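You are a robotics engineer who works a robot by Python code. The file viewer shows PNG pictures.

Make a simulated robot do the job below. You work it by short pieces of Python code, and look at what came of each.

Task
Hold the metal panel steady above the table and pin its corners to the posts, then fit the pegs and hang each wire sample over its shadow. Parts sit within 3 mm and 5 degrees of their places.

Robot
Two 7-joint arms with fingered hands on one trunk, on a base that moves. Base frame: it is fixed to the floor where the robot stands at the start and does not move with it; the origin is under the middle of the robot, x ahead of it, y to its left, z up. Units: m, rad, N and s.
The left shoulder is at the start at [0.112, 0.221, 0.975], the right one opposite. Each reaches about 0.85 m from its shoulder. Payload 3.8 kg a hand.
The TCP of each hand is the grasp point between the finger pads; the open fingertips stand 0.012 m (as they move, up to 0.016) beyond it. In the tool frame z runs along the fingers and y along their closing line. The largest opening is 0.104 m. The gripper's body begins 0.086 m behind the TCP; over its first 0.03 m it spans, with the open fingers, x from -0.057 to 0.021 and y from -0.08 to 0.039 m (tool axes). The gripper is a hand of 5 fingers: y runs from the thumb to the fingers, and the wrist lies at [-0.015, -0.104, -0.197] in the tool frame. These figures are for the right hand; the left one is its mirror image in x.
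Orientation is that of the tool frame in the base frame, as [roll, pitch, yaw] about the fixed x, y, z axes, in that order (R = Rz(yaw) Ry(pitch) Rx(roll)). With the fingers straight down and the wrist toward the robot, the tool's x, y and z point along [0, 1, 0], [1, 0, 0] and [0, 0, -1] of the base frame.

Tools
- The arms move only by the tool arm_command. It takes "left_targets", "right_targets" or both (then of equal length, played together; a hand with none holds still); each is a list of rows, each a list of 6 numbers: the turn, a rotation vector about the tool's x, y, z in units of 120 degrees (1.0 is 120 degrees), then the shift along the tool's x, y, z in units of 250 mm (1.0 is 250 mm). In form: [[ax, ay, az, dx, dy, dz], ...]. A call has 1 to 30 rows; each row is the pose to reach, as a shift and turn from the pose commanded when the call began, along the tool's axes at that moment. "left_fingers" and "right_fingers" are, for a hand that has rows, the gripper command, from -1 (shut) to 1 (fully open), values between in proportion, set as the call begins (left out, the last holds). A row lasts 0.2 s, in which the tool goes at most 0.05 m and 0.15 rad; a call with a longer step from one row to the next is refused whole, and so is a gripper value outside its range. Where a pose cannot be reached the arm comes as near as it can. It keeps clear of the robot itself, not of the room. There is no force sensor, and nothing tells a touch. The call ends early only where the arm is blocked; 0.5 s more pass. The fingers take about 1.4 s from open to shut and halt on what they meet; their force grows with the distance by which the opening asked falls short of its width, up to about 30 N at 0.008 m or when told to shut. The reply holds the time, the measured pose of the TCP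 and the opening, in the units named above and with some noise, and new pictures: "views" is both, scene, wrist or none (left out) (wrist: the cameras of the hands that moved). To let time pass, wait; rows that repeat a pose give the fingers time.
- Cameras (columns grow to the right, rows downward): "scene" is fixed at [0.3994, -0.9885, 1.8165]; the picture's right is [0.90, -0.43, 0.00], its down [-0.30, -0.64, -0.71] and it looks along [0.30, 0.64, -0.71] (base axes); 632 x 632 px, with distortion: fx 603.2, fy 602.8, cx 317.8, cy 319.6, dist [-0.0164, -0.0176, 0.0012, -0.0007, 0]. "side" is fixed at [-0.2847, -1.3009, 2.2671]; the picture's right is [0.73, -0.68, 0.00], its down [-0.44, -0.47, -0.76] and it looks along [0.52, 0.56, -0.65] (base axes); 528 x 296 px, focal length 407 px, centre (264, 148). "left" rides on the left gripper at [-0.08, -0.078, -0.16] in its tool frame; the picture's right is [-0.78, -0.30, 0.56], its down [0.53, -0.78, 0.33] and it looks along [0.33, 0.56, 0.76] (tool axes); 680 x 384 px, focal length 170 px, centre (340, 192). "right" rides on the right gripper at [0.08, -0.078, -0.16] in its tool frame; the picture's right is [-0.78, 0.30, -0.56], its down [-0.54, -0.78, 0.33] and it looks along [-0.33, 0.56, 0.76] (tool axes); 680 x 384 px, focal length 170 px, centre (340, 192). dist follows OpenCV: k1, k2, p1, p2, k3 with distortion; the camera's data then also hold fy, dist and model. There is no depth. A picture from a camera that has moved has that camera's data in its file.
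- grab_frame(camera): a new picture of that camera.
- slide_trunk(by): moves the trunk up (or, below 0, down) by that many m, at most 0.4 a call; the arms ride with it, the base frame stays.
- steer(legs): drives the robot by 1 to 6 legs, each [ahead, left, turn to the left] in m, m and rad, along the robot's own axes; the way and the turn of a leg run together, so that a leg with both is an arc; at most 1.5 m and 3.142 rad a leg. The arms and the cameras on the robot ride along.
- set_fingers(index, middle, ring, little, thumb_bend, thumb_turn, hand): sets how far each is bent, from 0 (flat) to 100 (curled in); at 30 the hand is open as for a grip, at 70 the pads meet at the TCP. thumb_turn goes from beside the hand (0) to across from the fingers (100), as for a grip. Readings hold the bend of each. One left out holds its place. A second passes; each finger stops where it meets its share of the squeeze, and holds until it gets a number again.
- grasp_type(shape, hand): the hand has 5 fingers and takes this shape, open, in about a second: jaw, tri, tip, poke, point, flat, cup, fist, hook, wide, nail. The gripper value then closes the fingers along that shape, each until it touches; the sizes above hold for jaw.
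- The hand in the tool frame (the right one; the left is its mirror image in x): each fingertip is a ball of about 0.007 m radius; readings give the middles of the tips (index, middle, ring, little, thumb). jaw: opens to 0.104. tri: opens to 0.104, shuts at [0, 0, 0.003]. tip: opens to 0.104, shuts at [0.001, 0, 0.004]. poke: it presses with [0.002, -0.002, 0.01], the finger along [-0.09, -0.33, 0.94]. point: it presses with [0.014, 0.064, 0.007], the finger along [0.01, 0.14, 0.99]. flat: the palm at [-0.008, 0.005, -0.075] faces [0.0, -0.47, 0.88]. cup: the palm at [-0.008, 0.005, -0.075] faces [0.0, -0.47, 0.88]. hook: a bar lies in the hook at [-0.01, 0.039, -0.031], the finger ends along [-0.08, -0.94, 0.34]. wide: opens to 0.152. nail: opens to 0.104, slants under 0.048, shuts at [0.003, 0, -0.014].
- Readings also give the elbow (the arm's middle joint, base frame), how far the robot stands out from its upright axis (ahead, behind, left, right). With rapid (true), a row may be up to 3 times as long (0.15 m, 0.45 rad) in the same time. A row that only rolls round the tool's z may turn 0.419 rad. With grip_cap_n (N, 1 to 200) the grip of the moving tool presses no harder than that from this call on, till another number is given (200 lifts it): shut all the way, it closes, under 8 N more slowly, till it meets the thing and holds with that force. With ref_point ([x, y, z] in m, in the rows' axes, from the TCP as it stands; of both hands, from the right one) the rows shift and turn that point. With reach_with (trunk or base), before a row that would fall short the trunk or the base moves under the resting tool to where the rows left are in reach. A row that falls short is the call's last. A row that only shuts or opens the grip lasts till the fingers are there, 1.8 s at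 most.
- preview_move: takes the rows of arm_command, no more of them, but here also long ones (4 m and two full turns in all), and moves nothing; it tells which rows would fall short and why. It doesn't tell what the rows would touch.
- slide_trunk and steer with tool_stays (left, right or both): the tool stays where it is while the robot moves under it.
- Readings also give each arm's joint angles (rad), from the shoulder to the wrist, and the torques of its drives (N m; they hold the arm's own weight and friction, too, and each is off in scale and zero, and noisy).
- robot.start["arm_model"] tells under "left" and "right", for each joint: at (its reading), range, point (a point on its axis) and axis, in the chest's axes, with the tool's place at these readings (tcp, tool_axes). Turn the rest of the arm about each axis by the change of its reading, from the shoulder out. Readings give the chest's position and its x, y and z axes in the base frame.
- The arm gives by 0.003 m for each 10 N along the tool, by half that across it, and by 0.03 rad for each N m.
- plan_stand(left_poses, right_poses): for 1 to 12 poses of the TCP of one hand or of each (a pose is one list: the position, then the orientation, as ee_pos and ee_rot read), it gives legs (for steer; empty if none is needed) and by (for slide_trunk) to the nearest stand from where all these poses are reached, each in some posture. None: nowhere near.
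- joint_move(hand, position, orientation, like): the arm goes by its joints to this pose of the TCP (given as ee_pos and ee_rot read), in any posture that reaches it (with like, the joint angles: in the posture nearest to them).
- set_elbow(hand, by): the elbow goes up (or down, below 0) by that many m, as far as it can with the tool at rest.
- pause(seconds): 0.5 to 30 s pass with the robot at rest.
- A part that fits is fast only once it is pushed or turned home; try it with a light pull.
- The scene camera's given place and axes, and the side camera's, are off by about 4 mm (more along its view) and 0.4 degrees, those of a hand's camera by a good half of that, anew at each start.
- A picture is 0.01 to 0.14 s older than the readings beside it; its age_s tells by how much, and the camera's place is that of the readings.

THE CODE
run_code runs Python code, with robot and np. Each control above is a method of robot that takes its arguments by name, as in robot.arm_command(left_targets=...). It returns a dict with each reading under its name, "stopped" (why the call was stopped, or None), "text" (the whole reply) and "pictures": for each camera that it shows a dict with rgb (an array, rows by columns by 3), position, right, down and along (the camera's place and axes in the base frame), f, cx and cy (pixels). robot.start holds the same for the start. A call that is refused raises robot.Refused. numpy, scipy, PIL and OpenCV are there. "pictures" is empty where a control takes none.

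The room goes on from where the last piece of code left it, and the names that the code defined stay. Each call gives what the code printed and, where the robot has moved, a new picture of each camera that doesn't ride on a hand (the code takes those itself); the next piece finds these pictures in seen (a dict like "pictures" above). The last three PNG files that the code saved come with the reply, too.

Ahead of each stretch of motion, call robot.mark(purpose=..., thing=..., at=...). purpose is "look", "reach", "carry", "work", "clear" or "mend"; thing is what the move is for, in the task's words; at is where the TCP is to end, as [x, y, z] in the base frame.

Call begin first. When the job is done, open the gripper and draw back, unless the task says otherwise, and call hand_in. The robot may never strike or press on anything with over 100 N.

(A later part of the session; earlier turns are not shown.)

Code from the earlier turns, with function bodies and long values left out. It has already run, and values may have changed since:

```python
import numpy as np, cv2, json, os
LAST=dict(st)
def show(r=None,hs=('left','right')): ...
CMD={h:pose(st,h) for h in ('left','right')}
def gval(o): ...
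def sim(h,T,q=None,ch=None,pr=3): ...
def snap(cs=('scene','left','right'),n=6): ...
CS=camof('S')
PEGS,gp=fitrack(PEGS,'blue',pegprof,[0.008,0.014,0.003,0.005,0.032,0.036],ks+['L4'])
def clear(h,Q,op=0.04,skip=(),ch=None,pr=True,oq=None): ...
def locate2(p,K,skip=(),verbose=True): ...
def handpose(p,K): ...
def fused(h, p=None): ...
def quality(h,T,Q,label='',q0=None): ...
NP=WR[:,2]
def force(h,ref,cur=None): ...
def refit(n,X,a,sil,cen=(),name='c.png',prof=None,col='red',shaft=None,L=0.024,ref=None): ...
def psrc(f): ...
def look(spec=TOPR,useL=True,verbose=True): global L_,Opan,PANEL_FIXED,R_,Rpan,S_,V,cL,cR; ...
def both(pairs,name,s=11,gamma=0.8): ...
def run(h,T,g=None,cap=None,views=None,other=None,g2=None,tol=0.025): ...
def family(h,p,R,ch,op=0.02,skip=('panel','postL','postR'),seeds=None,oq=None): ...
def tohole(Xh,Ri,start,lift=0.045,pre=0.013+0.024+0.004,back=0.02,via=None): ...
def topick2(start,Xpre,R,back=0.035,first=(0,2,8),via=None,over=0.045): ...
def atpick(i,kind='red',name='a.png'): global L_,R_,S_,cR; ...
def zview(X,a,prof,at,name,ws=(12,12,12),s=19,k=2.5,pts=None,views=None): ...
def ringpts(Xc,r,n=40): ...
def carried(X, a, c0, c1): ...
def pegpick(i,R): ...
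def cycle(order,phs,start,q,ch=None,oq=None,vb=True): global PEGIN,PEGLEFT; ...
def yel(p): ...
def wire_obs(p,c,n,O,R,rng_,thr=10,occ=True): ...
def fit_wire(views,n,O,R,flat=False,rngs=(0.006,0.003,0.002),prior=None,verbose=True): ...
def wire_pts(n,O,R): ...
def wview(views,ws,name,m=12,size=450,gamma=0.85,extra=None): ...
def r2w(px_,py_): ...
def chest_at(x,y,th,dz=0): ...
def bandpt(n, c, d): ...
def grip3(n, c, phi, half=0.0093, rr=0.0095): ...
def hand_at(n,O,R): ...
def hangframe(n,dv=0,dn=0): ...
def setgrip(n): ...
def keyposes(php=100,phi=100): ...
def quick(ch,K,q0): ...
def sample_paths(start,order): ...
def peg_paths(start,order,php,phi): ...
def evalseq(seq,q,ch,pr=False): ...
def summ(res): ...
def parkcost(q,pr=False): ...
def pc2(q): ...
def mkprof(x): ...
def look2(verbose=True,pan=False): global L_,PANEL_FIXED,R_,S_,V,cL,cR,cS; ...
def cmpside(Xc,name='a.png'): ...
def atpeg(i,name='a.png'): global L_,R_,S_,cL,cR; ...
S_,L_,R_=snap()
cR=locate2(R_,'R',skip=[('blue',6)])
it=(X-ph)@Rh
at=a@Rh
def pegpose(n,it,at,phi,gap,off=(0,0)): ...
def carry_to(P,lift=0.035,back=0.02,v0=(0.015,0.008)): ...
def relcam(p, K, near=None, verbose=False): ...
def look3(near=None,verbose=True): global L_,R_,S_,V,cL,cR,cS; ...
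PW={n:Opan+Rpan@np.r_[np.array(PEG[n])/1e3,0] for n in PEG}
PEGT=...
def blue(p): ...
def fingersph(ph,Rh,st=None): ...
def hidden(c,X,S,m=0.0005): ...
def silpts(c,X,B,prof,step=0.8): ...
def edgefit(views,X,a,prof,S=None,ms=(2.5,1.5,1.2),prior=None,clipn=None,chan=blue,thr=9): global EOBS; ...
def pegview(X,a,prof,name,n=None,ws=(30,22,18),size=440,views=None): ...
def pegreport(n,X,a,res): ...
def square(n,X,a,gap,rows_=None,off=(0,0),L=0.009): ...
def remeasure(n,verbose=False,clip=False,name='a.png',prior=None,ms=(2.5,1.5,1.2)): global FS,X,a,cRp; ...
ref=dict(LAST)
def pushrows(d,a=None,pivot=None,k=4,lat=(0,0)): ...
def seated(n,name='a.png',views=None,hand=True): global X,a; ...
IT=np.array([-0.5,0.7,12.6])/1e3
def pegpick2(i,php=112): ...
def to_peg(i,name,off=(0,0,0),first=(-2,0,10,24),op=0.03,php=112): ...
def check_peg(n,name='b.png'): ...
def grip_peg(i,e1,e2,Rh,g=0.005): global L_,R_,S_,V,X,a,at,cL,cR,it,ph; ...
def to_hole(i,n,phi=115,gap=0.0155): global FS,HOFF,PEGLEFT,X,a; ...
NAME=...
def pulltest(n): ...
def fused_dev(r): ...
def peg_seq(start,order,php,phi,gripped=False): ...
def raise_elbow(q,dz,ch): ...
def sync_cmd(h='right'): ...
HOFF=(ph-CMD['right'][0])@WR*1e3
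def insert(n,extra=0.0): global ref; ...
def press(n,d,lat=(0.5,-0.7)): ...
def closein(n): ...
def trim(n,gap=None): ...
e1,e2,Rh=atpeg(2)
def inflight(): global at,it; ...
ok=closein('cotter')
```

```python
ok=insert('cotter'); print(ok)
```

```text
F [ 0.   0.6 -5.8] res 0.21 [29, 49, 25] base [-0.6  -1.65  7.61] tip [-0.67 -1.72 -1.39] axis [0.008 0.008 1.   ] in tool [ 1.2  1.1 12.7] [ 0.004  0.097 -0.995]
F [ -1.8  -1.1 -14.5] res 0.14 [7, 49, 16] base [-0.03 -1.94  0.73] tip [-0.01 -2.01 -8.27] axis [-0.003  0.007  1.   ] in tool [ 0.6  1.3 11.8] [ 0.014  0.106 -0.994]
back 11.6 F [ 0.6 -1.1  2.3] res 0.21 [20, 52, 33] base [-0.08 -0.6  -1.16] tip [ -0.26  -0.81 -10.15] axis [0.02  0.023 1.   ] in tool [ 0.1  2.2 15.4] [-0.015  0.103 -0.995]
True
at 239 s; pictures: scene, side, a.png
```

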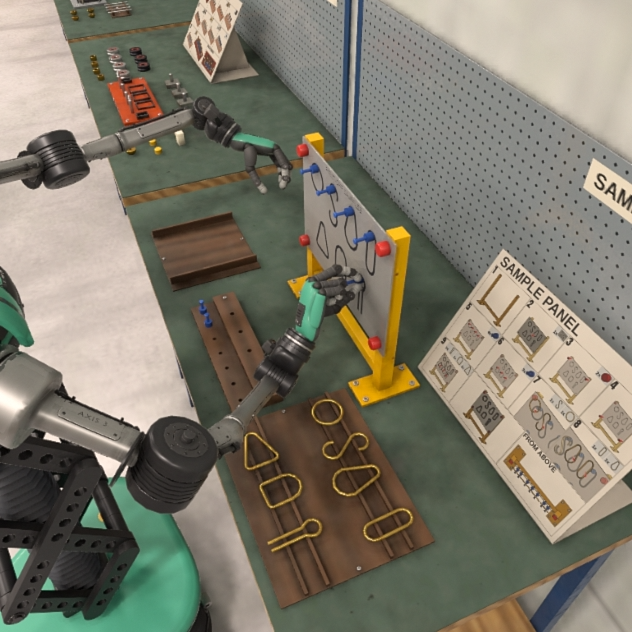

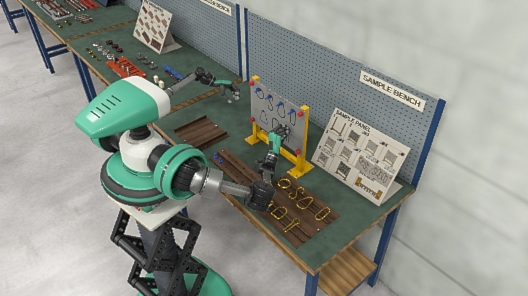

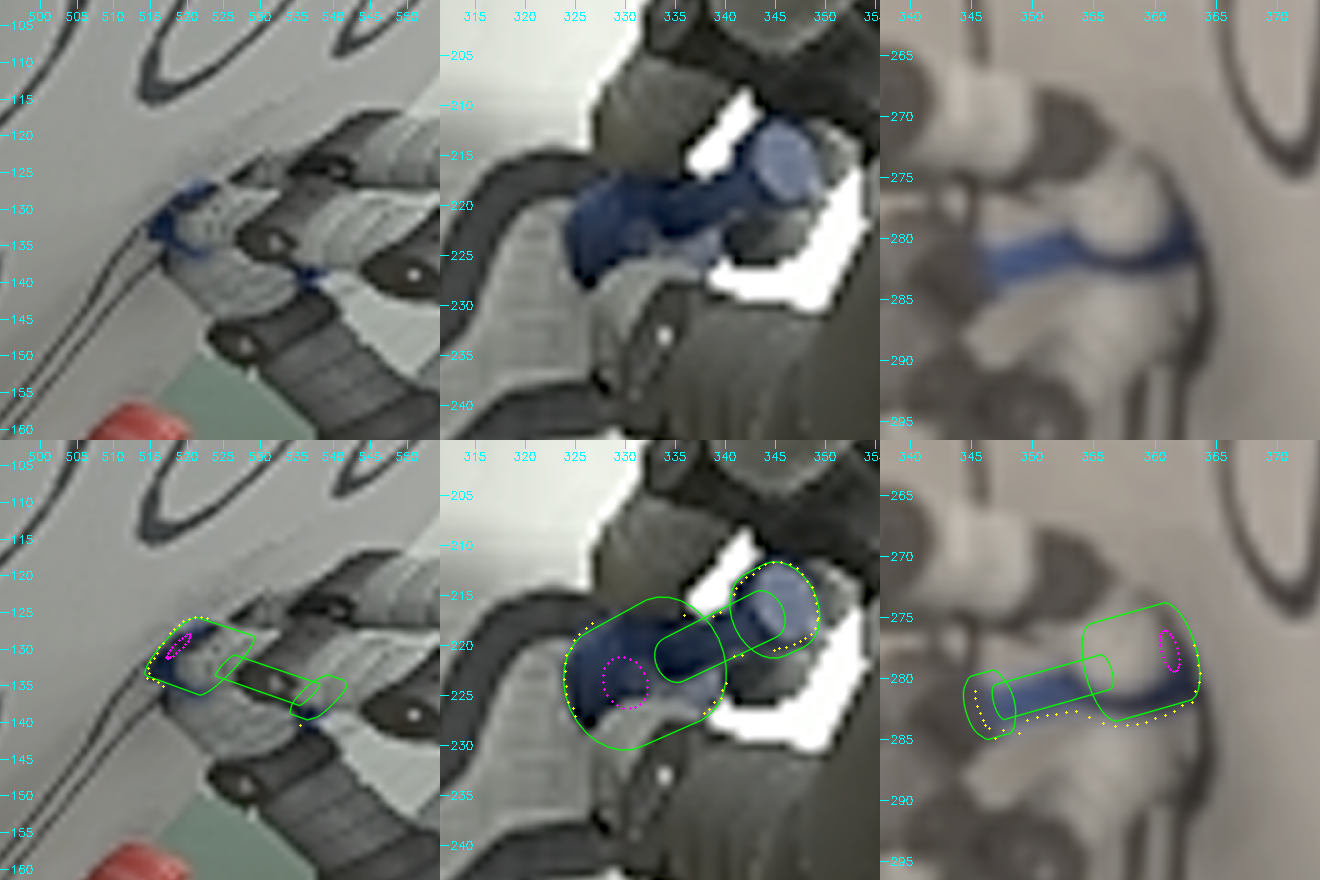

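```python
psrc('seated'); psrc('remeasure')
for k in range(4):
    seated('cotter','a.png' if k==3 else None); print('   hand n %.1f'%((handpose(R_,'R')[0]-PW['cotter'])@NP*1e3))
print(np.round(force('right',ref),1))
```

```text
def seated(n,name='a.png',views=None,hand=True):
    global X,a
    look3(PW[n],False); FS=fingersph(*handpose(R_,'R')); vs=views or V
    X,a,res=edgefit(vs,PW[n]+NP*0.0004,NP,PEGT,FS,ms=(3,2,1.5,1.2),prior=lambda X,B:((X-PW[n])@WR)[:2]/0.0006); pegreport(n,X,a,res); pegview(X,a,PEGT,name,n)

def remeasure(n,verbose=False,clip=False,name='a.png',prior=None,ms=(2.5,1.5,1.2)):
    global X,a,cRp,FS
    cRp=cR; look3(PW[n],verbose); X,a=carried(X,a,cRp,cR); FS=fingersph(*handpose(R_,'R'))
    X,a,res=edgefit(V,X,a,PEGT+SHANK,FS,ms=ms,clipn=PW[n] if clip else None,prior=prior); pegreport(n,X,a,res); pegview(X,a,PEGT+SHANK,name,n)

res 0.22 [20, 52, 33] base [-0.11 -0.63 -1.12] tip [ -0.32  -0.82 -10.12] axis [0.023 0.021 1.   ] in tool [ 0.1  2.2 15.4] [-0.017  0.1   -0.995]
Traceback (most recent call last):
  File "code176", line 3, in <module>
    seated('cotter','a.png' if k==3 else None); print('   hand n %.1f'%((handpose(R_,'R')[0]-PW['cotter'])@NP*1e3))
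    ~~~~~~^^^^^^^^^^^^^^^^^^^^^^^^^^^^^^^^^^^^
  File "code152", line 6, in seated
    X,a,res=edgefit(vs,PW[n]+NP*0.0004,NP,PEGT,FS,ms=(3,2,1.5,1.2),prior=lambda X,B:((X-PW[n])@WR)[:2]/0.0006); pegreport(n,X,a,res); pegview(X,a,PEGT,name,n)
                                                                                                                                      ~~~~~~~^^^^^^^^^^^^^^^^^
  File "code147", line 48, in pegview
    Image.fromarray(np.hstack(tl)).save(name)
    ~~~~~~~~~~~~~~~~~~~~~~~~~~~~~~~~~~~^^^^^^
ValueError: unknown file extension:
at 239 s; pictures: none, as the robot has not moved
```

```python
PEGIN=['oval','pear','S','ring','cotter']
to_peg(1,NAME['D'],op=0.026,php=115)
e1,e2,Rh=atpeg(1)
check_peg('cotter')
```

```text
n 21 end [ 0.83  0.42 -1.33  1.84  0.25 -1.24  1.15] margin 0.43 maxdq 0.18 travel 5.3 min|j6| 1.06 err 0.0000 elbow [ 0.42 -0.43  1.09]
clear mm: rack 6@16, Pcotter 7@0, rack2 16@16, peg0 17@16, table 30@16, panel 32@0
right [ 0.5846 -0.0373  0.9008] [ 3.067 -0.059  1.966] open 0.0258  dev mm [ 0. -1. -2.] mrad [-3.  5. -5.]
   q [0.852, 0.421, -1.354, 1.829, 0.265, -1.236, 1.168] tau [12.18, -0.76, 6.23, 4.07, -0.79, 0.41, -0.02] bend [60.0, 60.0, 95.0, 96.0, 61.0, 100.0]
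t 244.0 base [0.1546, -0.1506, 0.134] chest [0.136, -0.1512, 1.2793] [0.9906, 0.1327, -0.0319]
[0.0094, 0.0198, 0.0042] [0.0, -0.0217, 0.0028]
locate R 2 1 0 d [ 0.1 -0.1 -0.2 -0.3  1.8 -0. ] res 0.2
peg in tool (cam) [ 0.3 -0.4 26.6]  (fused) [-0.7 -0.9 27.2] tilt [ 0.058  0.073 -0.996]
cotter res 0.13 base [-0.07 -0.61  0.04] axis [ 0.001 -0.012  1.   ]
at 244 s; pictures: scene, side, a.png, b.png
```

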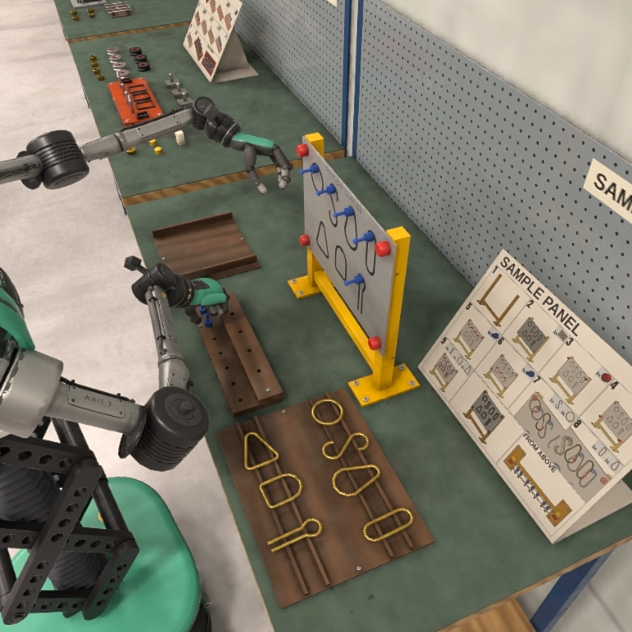

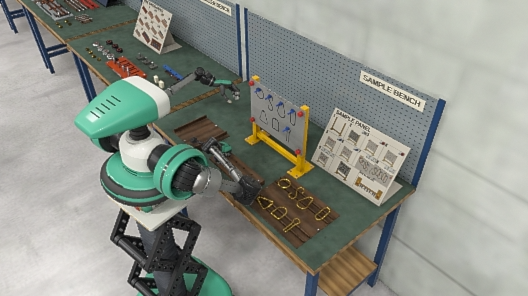

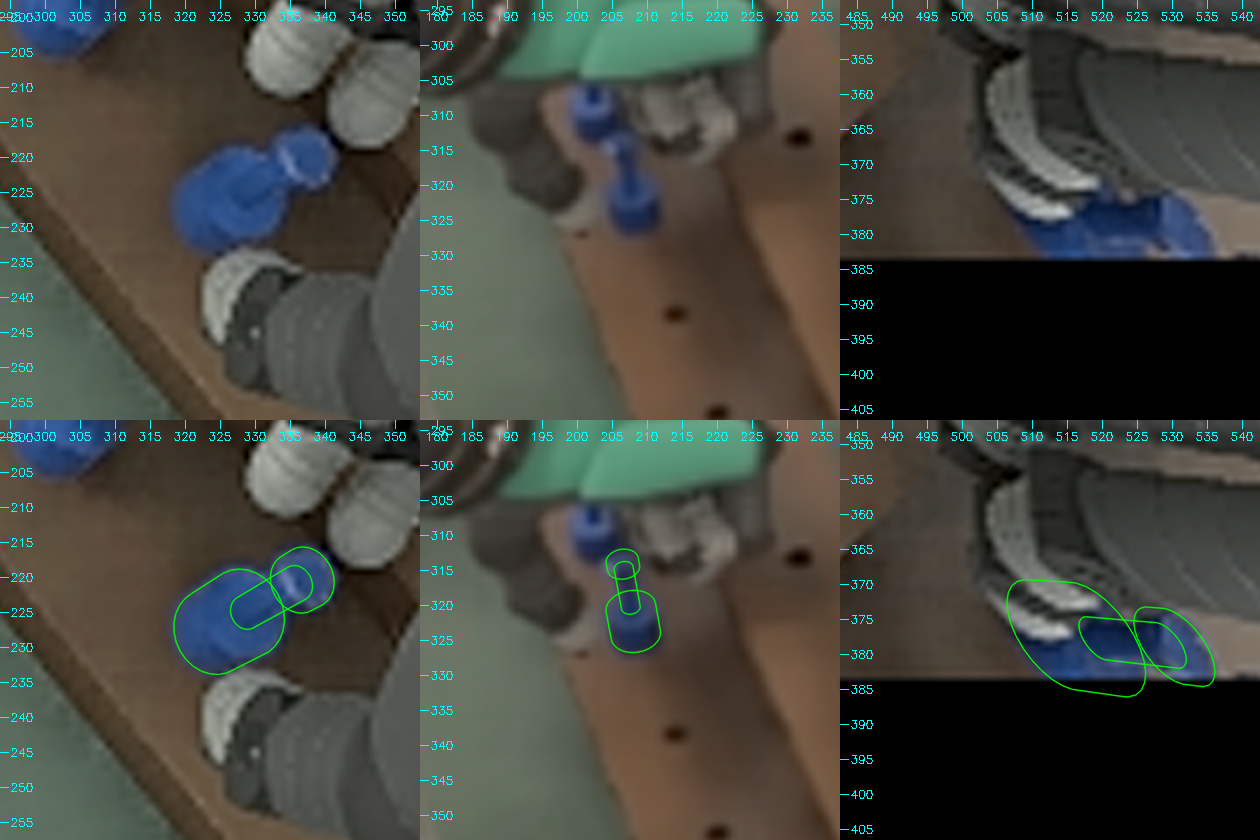

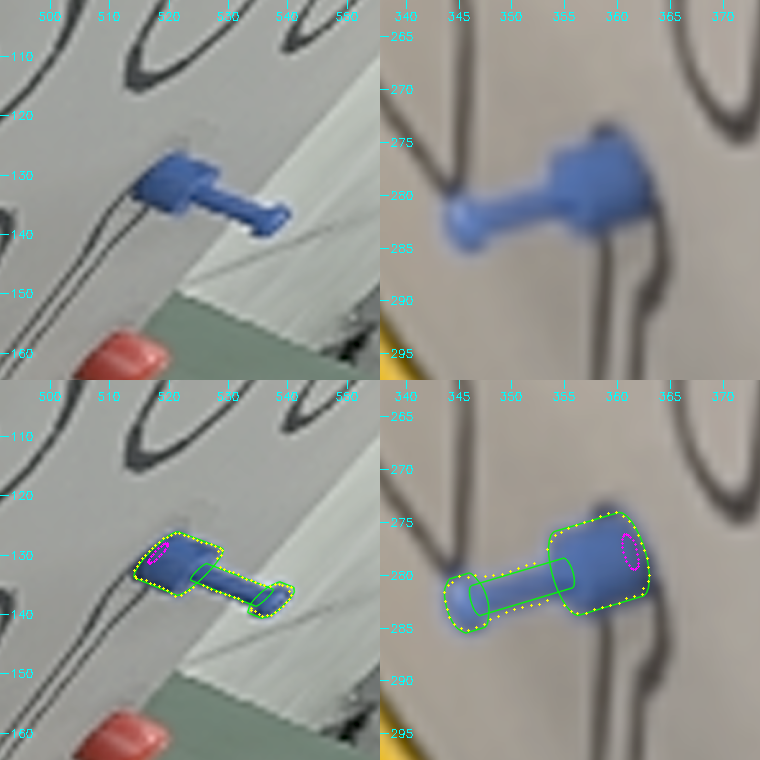

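```python
grip_peg(1,e1+[0,0,0.0004],e2+[0,0,0.0004],Rh)
```

```text
move [ 0.5 -1.2 14.6]
right [ 0.5833 -0.0355  0.8888] [ 3.066 -0.06   1.967] open 0.0085  dev mm [-0.6 -0.4  0.5] mrad [-1.  4. -4.]
   q [0.833, 0.412, -1.367, 1.801, 0.236, -1.21, 1.176] tau [12.37, -1.45, 6.16, 3.99, -0.7, 0.33, -0.06] bend [68.0, 68.0, 99.0, 100.0, 66.0, 100.0]
t 246.6 base [0.1546, -0.1506, 0.134] chest [0.136, -0.1512, 1.2793] [0.9907, 0.1327, -0.0318]
[[0.0089, 0.0099, 0.003], [-0.0088, 0.0103, 0.0039], [-0.0001, -0.0112, 0.0023]]
res 0.19 shift [ 0.3 -0.3  0. ] lean [ 0.02  -0.001  1.   ] in tool [-1.4  1.5 12.3] [ 0.049  0.093 -0.994] heights [10.6  8.9  8.9] radial [12.3 11.2 13.7]
at 247 s; pictures: scene, side, a.png
```

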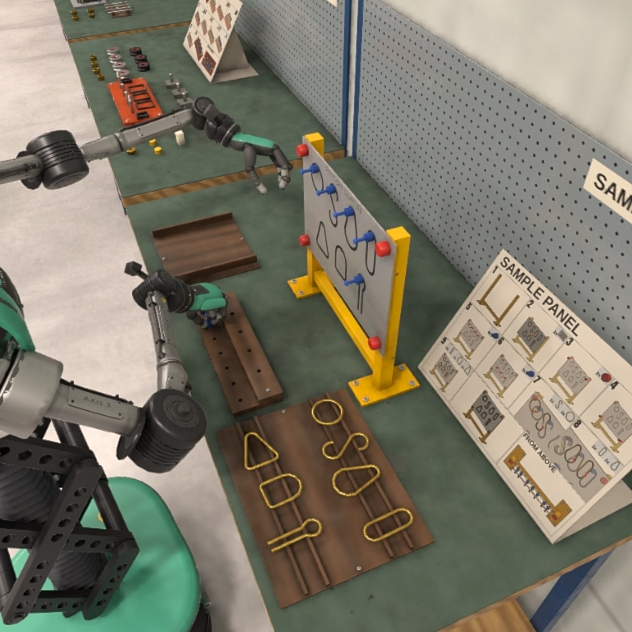

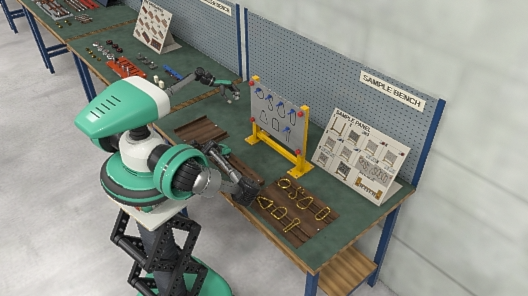

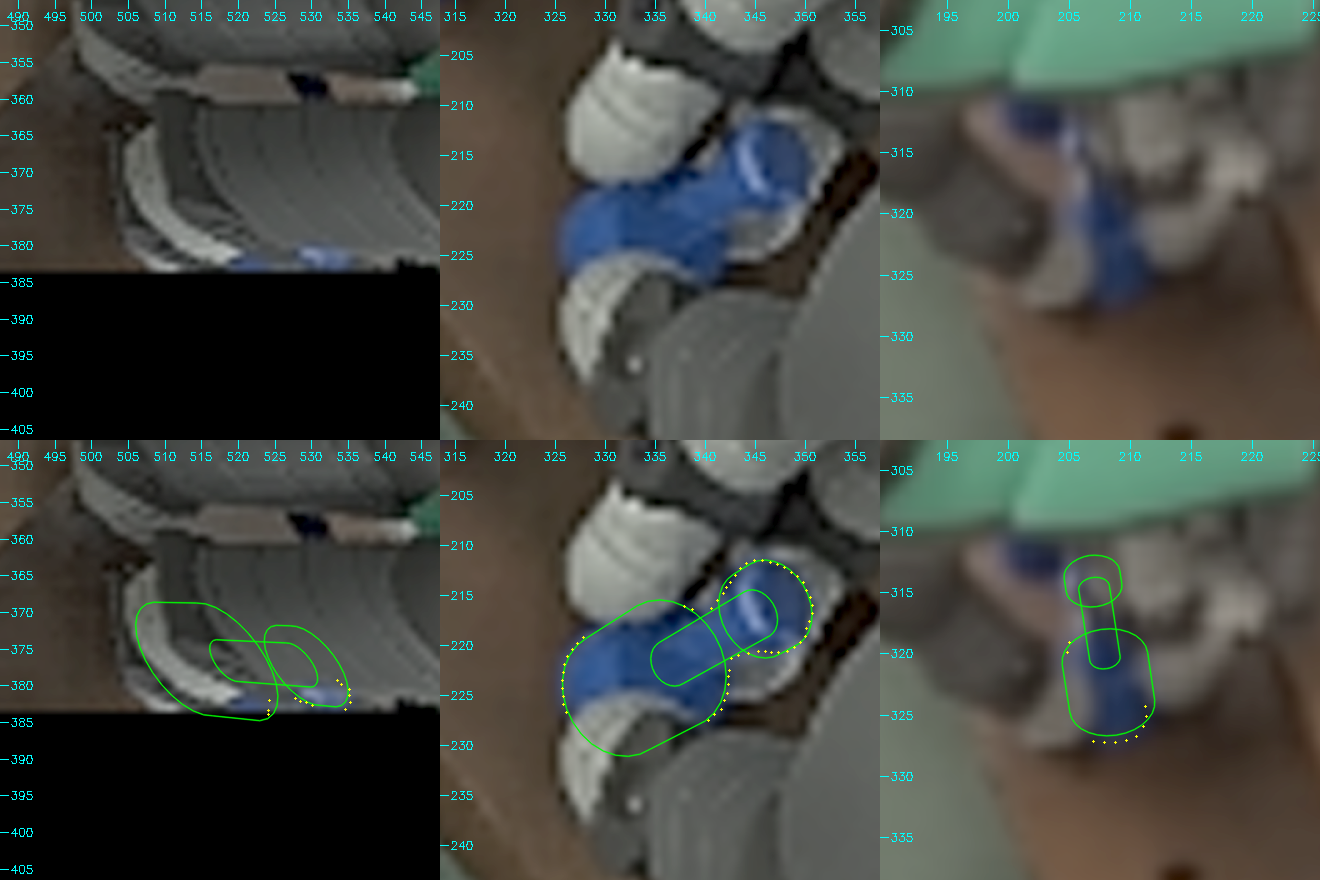

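```python
inflight()
to_hole(1,'D',phi=118)
```

```text
n 17 end [ 1.    0.58 -1.55  1.37 -1.48 -1.18  1.9 ] margin 0.54 maxdq 0.17 travel 4.3 min|j6| 1.11 err 0.0000 elbow [ 0.43 -0.47  1.13]
clear mm: panel 18@14, peg0 19@0, rack 20@0, rack2 30@0, table 44@0, Pcotter 47@14
right [ 0.8089 -0.1682  1.0874] [1.501 0.493 1.553] open 0.0084  dev mm [ 0.9  0.3 -2.3] mrad [-4.  0. -2.]
   q [1.012, 0.581, -1.571, 1.363, -1.463, -1.185, 1.895] tau [14.87, 1.0, 6.78, 1.48, -0.45, -0.84, -0.01] bend [68.0, 68.0, 100.0, 100.0, 66.0, 100.0]
t 250.5 base [0.1546, -0.1506, 0.134] chest [0.136, -0.1513, 1.2792] [0.9906, 0.1327, -0.0319]
hand offset [ 1.5 -3.7 -1.1]
res 0.21 [21, 48, 45] base [-0.52 -1.48 14.55] tip [-0.3  -1.4   5.55] axis [-0.025 -0.009  1.   ] in tool [-2.2  2.4 14.1] [ 0.046  0.086 -0.995]
at 250 s; pictures: scene, side, a.png
```

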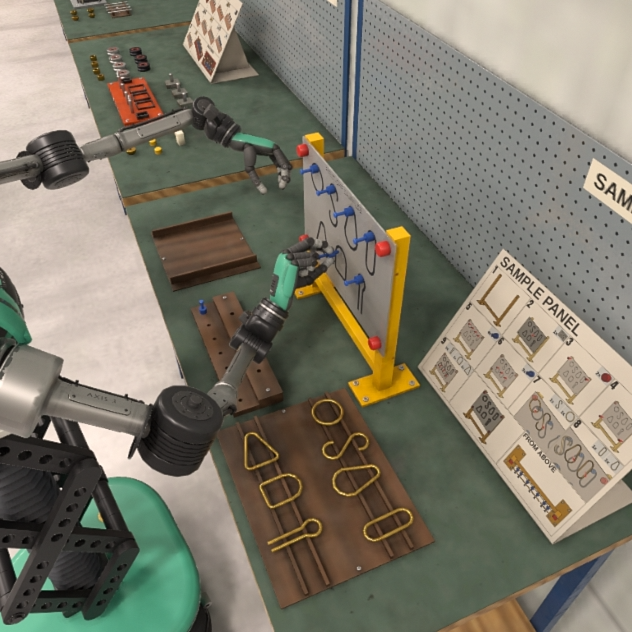

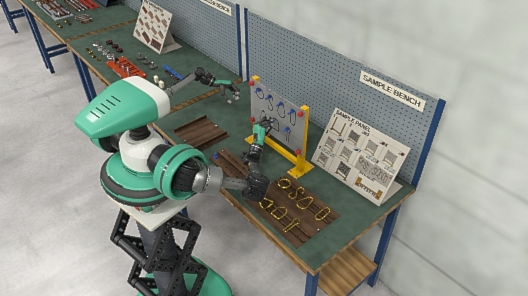

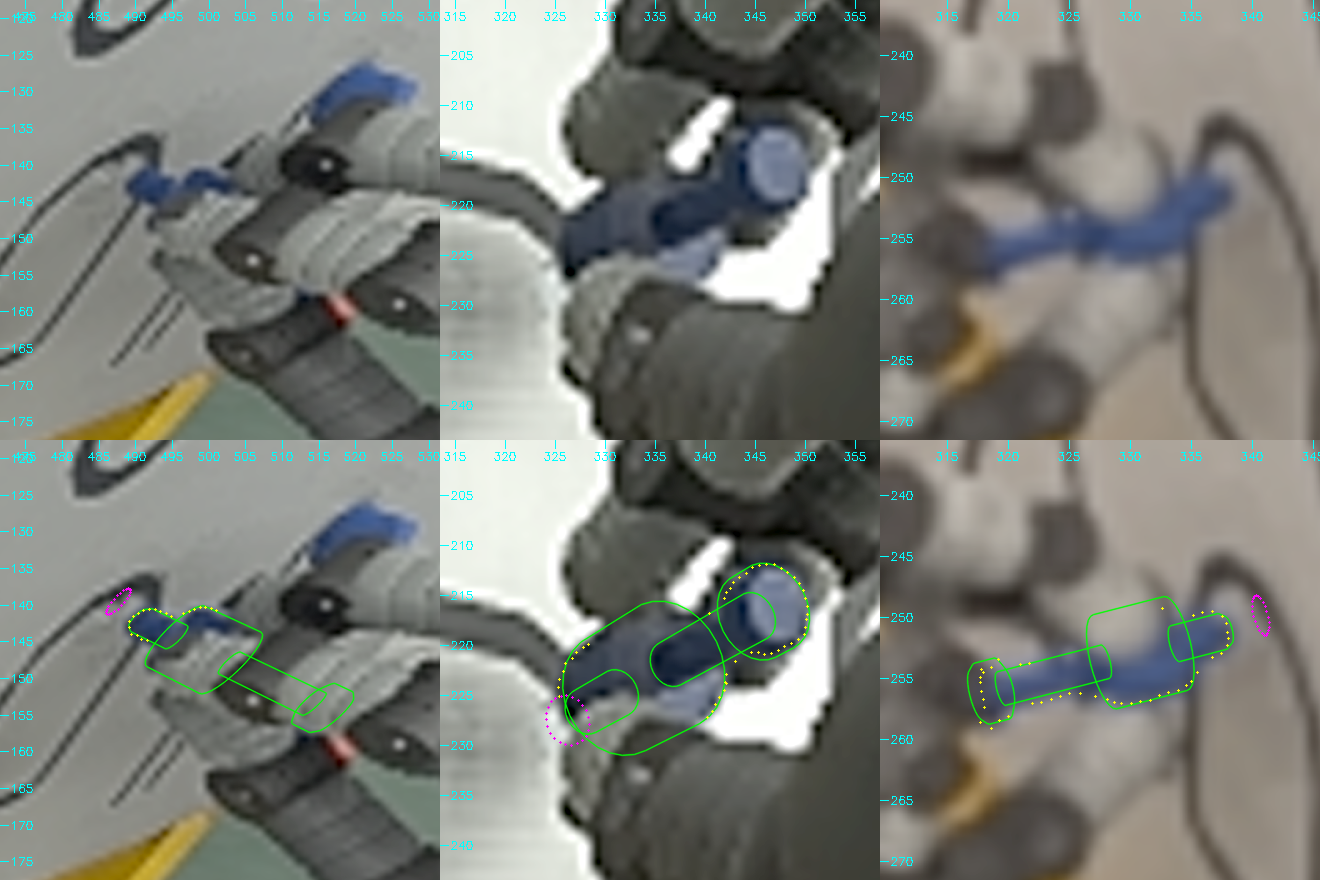

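```python
ok=closein('D'); print(ok)
```

```text
res 0.21 [21, 48, 41] base [0.43 0.62 9.92] tip [0.56 0.62 0.92] axis [-0.014  0.     1.   ] in tool [-2.4  2.4 14.4] [ 0.055  0.091 -0.994]
True
at 251 s; pictures: scene, side, a.png
```

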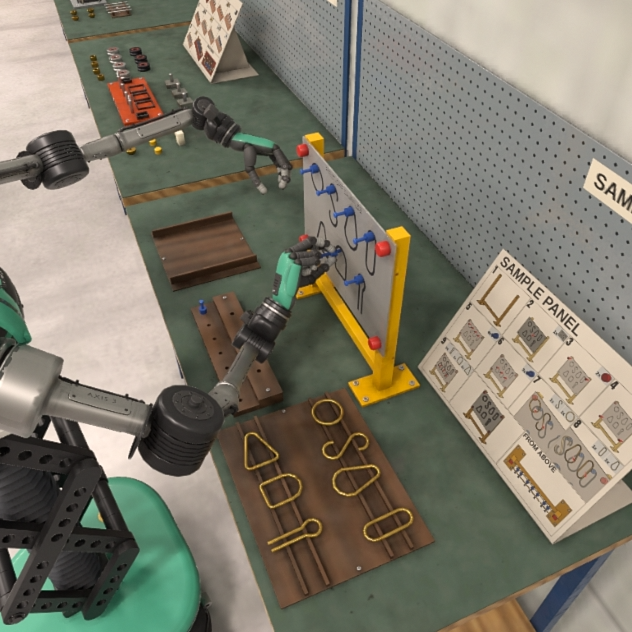

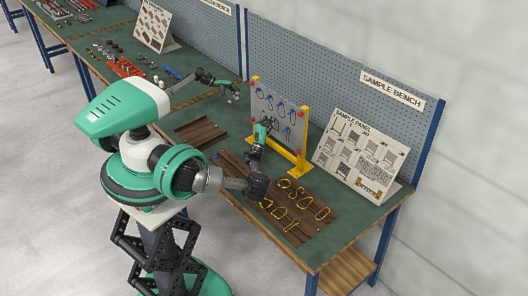

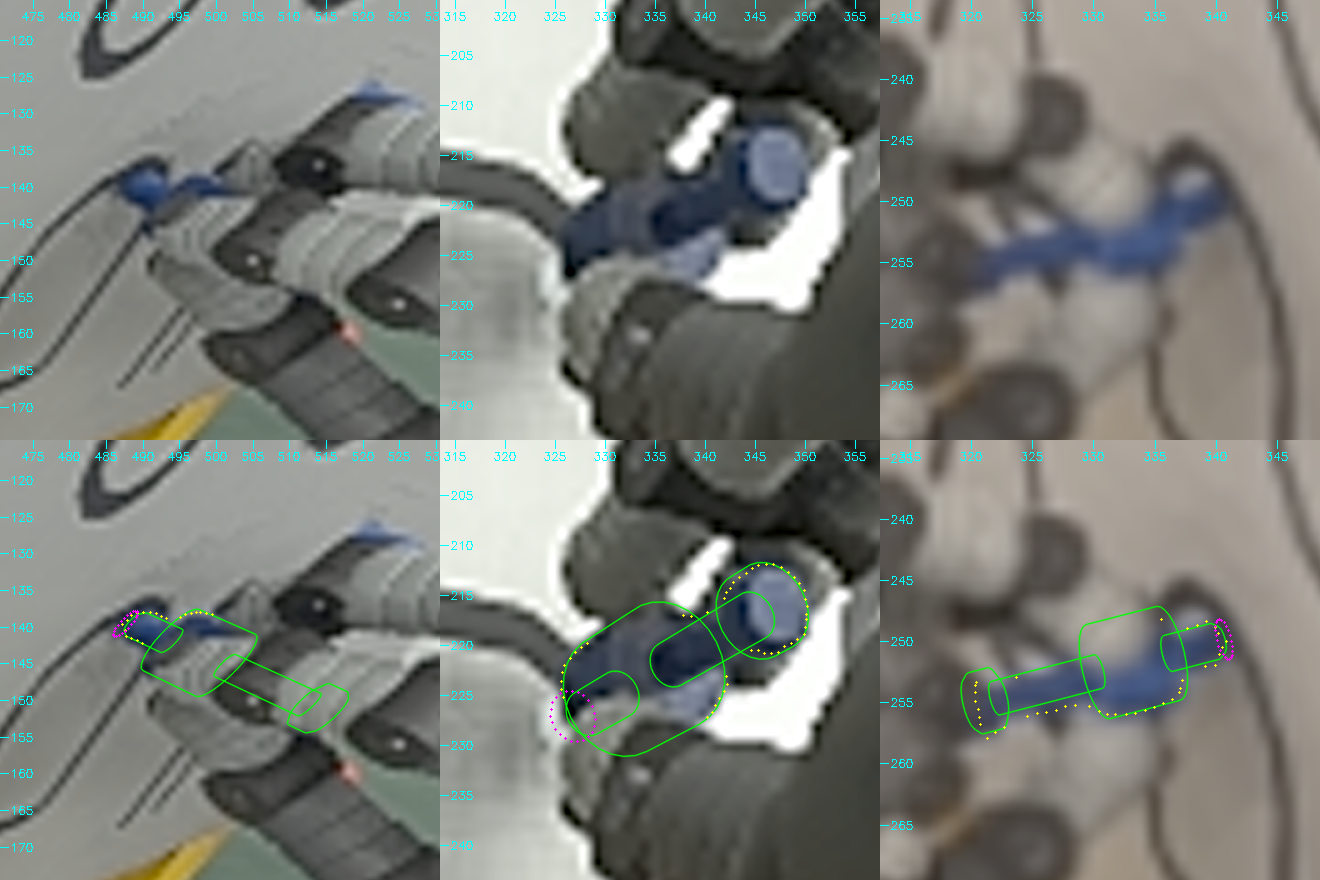

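```python
ok=insert('D',extra=0.5); print(ok)
```

```text
F [-1.   1.3 -3.5] res 0.21 [9, 50, 30] base [-0.1  -0.4   5.95] tip [ 0.21 -0.69 -3.04] axis [-0.035  0.032  0.999] in tool [-2.6  2.  14.2] [ 0.06   0.129 -0.99 ]
F [ -1.3   0.4 -11.6] res 0.19 [0, 39, 26] base [ 0.26 -0.32  0.23] tip [ 0.38 -0.31 -8.77] axis [-0.013 -0.002  1.   ] in tool [-2.5  2.6 13.1] [ 0.059  0.092 -0.994]
back 11.0 F [1.9 0.1 7.2] res 0.25 [13, 45, 41] base [ 0.15 -0.37 -0.51] tip [ 0.04 -0.53 -9.51] axis [0.012 0.018 1.   ] in tool [-2.   2.9 15.2] [ 0.024  0.092 -0.995]
True
at 255 s; pictures: scene, side, a.png
```

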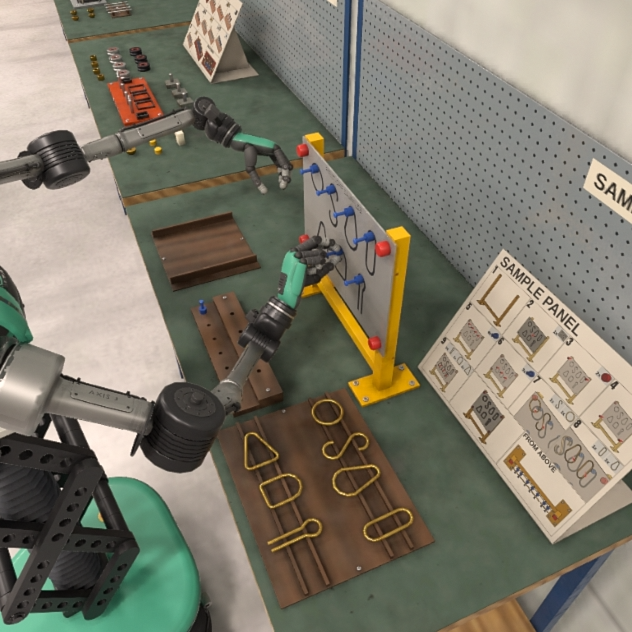

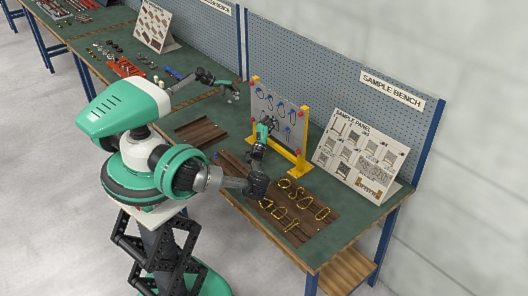

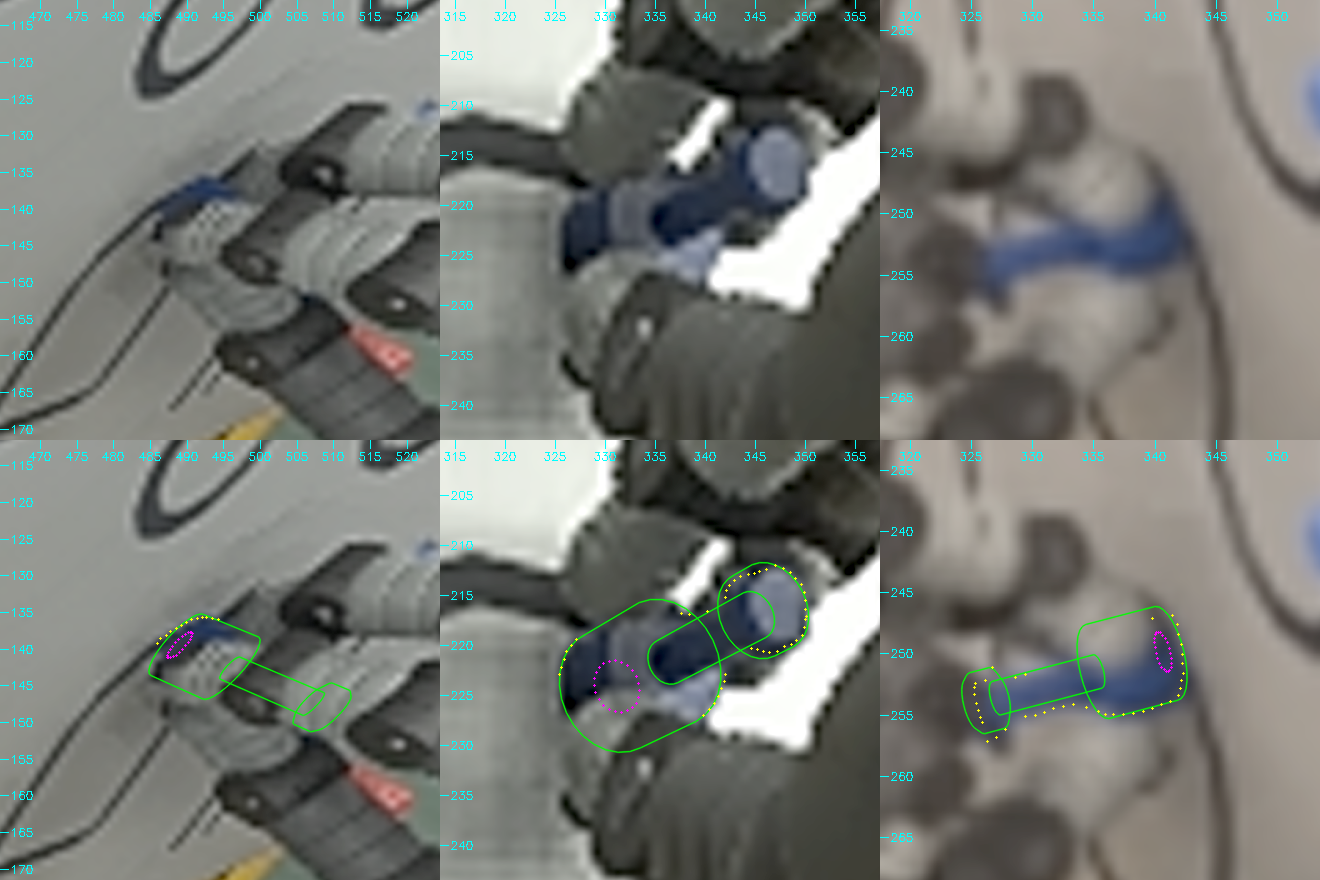

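```python
PEGIN=['oval','pear','S','ring','cotter','D']
to_peg(0,NAME['tri'],op=0.026,php=115)
try:
    e1,e2,Rh=atpeg(0)
except Exception as e:
    import traceback; traceback.print_exc()
check_peg('D')
```

```text
n 21 end [ 0.82  0.26 -1.31  1.7   0.21 -1.26  1.12] margin 0.58 maxdq 0.16 travel 4.9 min|j6| 1.11 err 0.0000 elbow [ 0.42 -0.38  1.08]
clear mm: rack 6@16, PD 9@0, rack2 16@16, table 30@16, panel 34@0, Pcotter 57@0
right [0.5863 0.0086 0.9045] [ 3.065 -0.055  1.964] open 0.0254  dev mm [-0.1 -0.   1.7] mrad [-6.  1. -7.]
   q [0.84, 0.262, -1.328, 1.698, 0.225, -1.265, 1.143] tau [12.57, -2.34, 5.87, 4.18, -0.8, 0.43, -0.02] bend [60.0, 59.0, 95.0, 96.0, 60.0, 100.0]
t 259.1 base [0.1546, -0.1506, 0.134] chest [0.1357, -0.1509, 1.2789] [0.9906, 0.1327, -0.0321]
[0.0091, 0.0191, 0.0034] [-0.0004, -0.0205, 0.003]
locate R 0 0 0 d [0. 0. 0. 0. 0. 0.] res None
peg in tool (cam) [-1.1 -1.8 27.8]  (fused) [-1.1 -1.1 29.2] tilt [ 0.054  0.077 -0.996]
D res 0.12 base [-0.06 -0.58  0.58] axis [0.034 0.012 0.999]
at 259 s; pictures: scene, side, a.png, b.png
```

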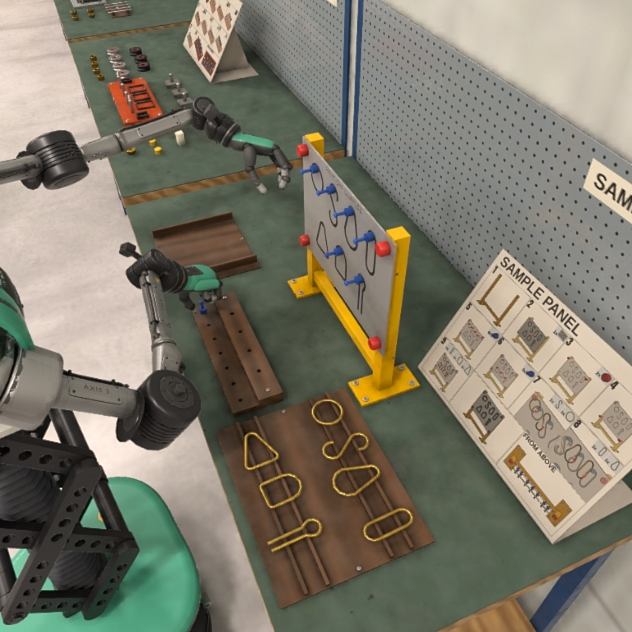

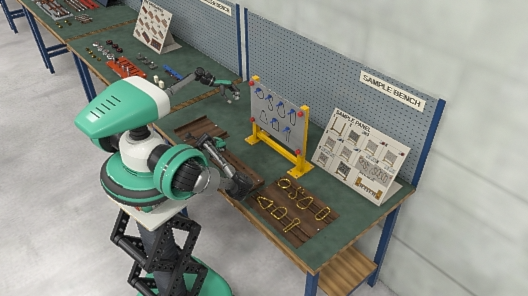

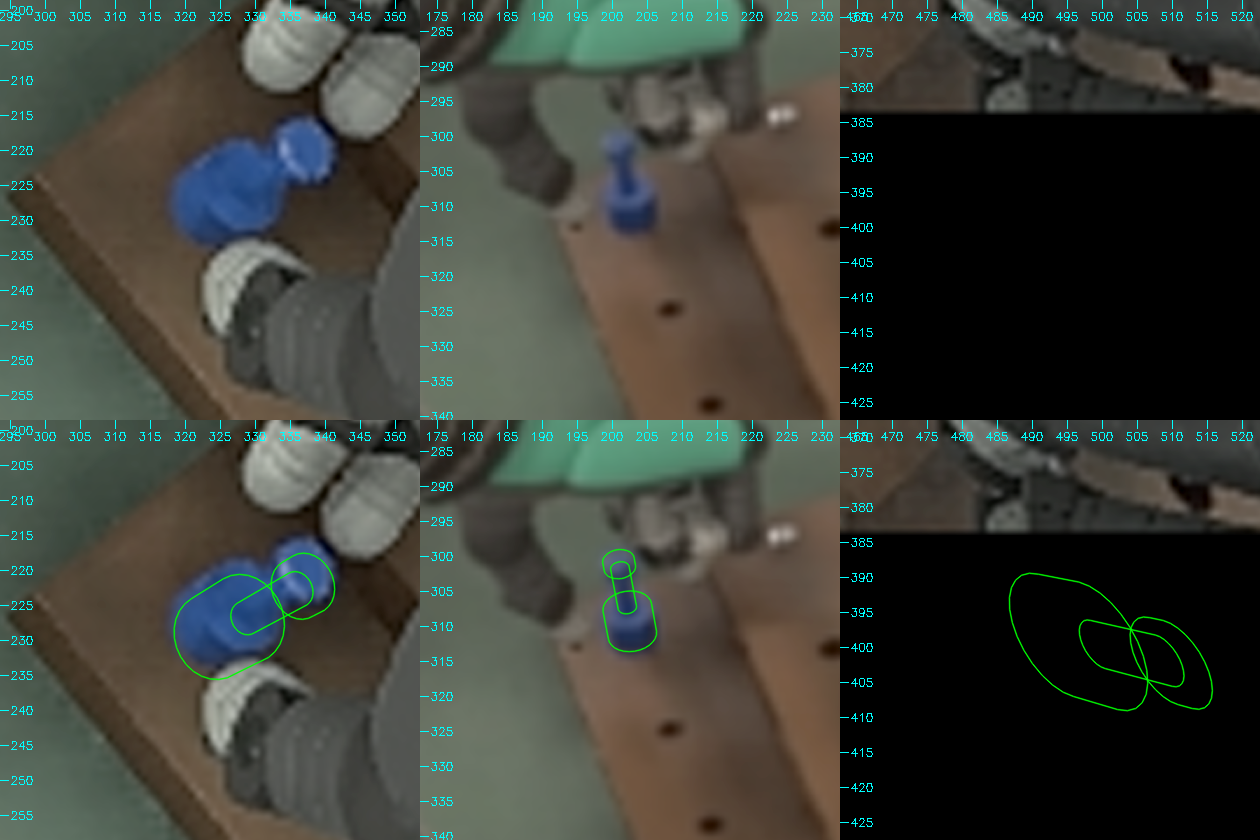

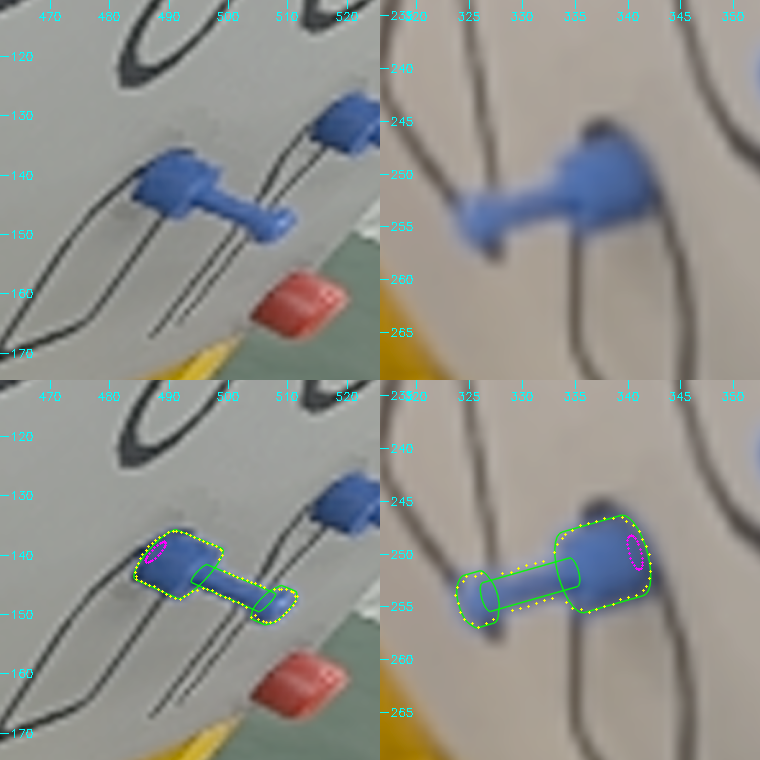

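```python
ph,Rh=handpose(R_,'R'); pf,Rf=fused('right',R_)
print(np.round((ph-CMD['right'][0])*1e3,1),np.round((pf-CMD['right'][0])*1e3,1))
for dz in (0,-0.001,0.001):
    X0=PEGS[0]+[0,0,dz]
    X,a,res=edgefit([(R_,cR,1)],X0,np.array([0,0,1.]),PEGT,fingersph(ph,Rh),ms=(4,3,2,1.5,1.2),prior=lambda X,B:np.r_[(X-X0)/[0.01,0.01,0.0001]])
    print(res,np.round((X-ph)@Rh*1e3,1),np.round(a,3))
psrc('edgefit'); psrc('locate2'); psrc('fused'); print(IT)
```

```text
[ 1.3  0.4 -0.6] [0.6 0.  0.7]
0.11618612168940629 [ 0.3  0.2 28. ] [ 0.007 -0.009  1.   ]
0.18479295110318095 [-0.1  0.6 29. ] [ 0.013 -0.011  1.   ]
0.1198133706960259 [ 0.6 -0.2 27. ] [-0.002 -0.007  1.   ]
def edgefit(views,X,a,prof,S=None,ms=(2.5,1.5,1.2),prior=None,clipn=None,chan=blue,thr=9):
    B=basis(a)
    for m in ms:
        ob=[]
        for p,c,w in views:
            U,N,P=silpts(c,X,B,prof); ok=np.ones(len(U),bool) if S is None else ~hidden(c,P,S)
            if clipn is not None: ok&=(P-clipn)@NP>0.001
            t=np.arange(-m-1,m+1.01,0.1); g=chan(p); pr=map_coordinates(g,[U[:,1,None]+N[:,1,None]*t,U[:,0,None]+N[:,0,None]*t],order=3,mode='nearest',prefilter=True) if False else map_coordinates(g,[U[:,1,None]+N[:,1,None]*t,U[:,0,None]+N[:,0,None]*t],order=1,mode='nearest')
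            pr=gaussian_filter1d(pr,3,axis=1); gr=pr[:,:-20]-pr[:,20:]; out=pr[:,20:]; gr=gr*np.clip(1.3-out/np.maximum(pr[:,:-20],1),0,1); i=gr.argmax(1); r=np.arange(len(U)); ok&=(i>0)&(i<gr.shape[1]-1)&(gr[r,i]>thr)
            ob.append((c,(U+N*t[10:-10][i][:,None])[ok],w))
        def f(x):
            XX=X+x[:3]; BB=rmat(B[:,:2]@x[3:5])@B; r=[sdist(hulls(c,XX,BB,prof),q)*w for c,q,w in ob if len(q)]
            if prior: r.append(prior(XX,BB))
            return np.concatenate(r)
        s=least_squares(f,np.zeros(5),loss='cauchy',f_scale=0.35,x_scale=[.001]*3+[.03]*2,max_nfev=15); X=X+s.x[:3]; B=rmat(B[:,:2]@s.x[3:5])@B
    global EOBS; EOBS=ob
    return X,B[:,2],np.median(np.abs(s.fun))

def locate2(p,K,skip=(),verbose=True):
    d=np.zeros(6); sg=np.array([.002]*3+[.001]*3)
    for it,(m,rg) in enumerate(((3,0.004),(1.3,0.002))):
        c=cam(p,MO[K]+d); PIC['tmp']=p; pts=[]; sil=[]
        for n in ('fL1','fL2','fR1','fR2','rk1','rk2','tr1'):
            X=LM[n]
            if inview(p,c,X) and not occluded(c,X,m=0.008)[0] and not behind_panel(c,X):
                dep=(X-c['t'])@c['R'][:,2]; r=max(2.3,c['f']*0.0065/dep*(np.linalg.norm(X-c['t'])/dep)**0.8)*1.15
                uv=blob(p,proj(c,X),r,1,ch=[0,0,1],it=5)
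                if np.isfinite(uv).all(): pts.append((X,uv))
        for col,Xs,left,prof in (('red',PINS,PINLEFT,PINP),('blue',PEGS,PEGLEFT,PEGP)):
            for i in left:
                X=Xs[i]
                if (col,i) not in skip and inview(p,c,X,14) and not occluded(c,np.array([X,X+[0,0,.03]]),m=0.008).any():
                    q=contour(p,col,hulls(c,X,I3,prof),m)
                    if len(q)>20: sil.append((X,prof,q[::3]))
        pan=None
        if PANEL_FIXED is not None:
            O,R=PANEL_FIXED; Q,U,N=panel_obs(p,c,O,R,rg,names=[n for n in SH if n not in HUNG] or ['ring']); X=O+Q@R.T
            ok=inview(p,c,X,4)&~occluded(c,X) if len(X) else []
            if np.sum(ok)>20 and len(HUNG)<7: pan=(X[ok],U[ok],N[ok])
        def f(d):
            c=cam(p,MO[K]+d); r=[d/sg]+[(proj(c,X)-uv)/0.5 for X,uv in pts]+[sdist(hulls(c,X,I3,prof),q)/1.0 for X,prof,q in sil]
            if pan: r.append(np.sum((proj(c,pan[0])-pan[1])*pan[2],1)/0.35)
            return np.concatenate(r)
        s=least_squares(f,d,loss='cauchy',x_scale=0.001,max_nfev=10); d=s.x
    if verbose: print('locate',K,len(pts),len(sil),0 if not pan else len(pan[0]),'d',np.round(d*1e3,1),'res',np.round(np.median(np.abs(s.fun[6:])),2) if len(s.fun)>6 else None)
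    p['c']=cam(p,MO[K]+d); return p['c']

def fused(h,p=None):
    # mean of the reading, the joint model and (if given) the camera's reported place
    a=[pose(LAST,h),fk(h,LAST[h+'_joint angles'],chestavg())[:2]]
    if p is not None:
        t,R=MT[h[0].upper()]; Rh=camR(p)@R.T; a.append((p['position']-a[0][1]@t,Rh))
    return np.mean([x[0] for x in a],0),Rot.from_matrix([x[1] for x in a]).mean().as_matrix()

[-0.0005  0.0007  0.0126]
at 259 s; pictures: none, as the robot has not moved
```

```python
e=np.array([0.0001,0.0004,0.0285])
err=e-IT
p,R=CMD['right']; w=Rh@err; lat=np.array([w[0],w[1],0]); ver=np.array([0,0,w[2]])
ref=dict(LAST)
run('right',[(p+lat*s+ver*t,R) for s,t in ((0.6,0.15),(1,0.5),(1,0.85),(1,1))],g=gval(0.02)); run('right',[CMD['right']],g=gval(0.005)); show(hs=('right',)); print([LAST['right_fingertips'][k] for k in (0,1,4)], np.round(force('right',ref),1))
S_,L_,R_=snap(); cR=locate2(R_,'R',skip=[('blue',0)]); ph,Rh=handpose(R_,'R'); pf,Rf=fused('right',R_)
print(np.round((PEGS[0]-ph)@Rh*1e3,1),np.round((PEGS[0]-pf)@Rf*1e3,1))
X0=ph+Rh@np.array([0,0.001,0.0128])
X,a,res=edgefit([(R_,cR,1)],X0,np.array([0,0,1.]),PEGT,fingersph(ph,Rh),ms=(3,2,1.5,1.2),prior=lambda X,B:np.r_[(X-X0)/[0.003,0.003,0.0005]]); it=(X-ph)@Rh; at=a@Rh
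print(res,np.round(it*1e3,1),np.round(at,3)); pegview(X,a,PEGT,'a.png',views=[(R_,cR,1),(S_,CS,1)],ws=(30,18))
```

```text
right [0.5866 0.0099 0.8876] [ 3.061 -0.056  1.964] open 0.0077  dev mm [-0.1 -0.4  0.6] mrad [-3. -2. -8.]
   q [0.819, 0.253, -1.342, 1.663, 0.195, -1.23, 1.154] tau [11.68, -1.98, 5.24, 3.13, -0.59, 0.24, -0.1] bend [66.0, 67.0, 95.0, 97.0, 67.0, 100.0]
t 261.1 base [0.1547, -0.1505, 0.134] chest [0.1354, -0.151, 1.2789] [0.9906, 0.1327, -0.0318]
[[0.0096, 0.0116, 0.0037], [-0.0092, 0.0106, 0.0042], [-0.0006, -0.0121, 0.0032]] [-0.2 -2.8 -0.6]
locate R 0 0 0 d [0. 0. 0. 0. 0. 0.] res None
[-2.3  0.4 12.1] [-2.   0.1 13. ]
0.21970490352055047 [-1.   1.2 12.8] [ 0.058  0.09  -0.994]
Traceback (most recent call last):
  File "code184", line 10, in <module>
    print(res,np.round(it*1e3,1),np.round(at,3)); pegview(X,a,PEGT,'a.png',views=[(R_,cR,1),(S_,CS,1)],ws=(30,18))
                                                  ~~~~~~~^^^^^^^^^^^^^^^^^^^^^^^^^^^^^^^^^^^^^^^^^^^^^^^^^^^^^^^^^
  File "code147", line 44, in pegview
    for q in EOBS[k][1]: cv2.circle(im2,(int((q[0]-box[0]+.5)*s),int((q[1]-box[1]+.5)*s)),1,(255,255,0),-1)
             ~~~~^^^
IndexError: list index out of range
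at 261 s; pictures: scene, side
```

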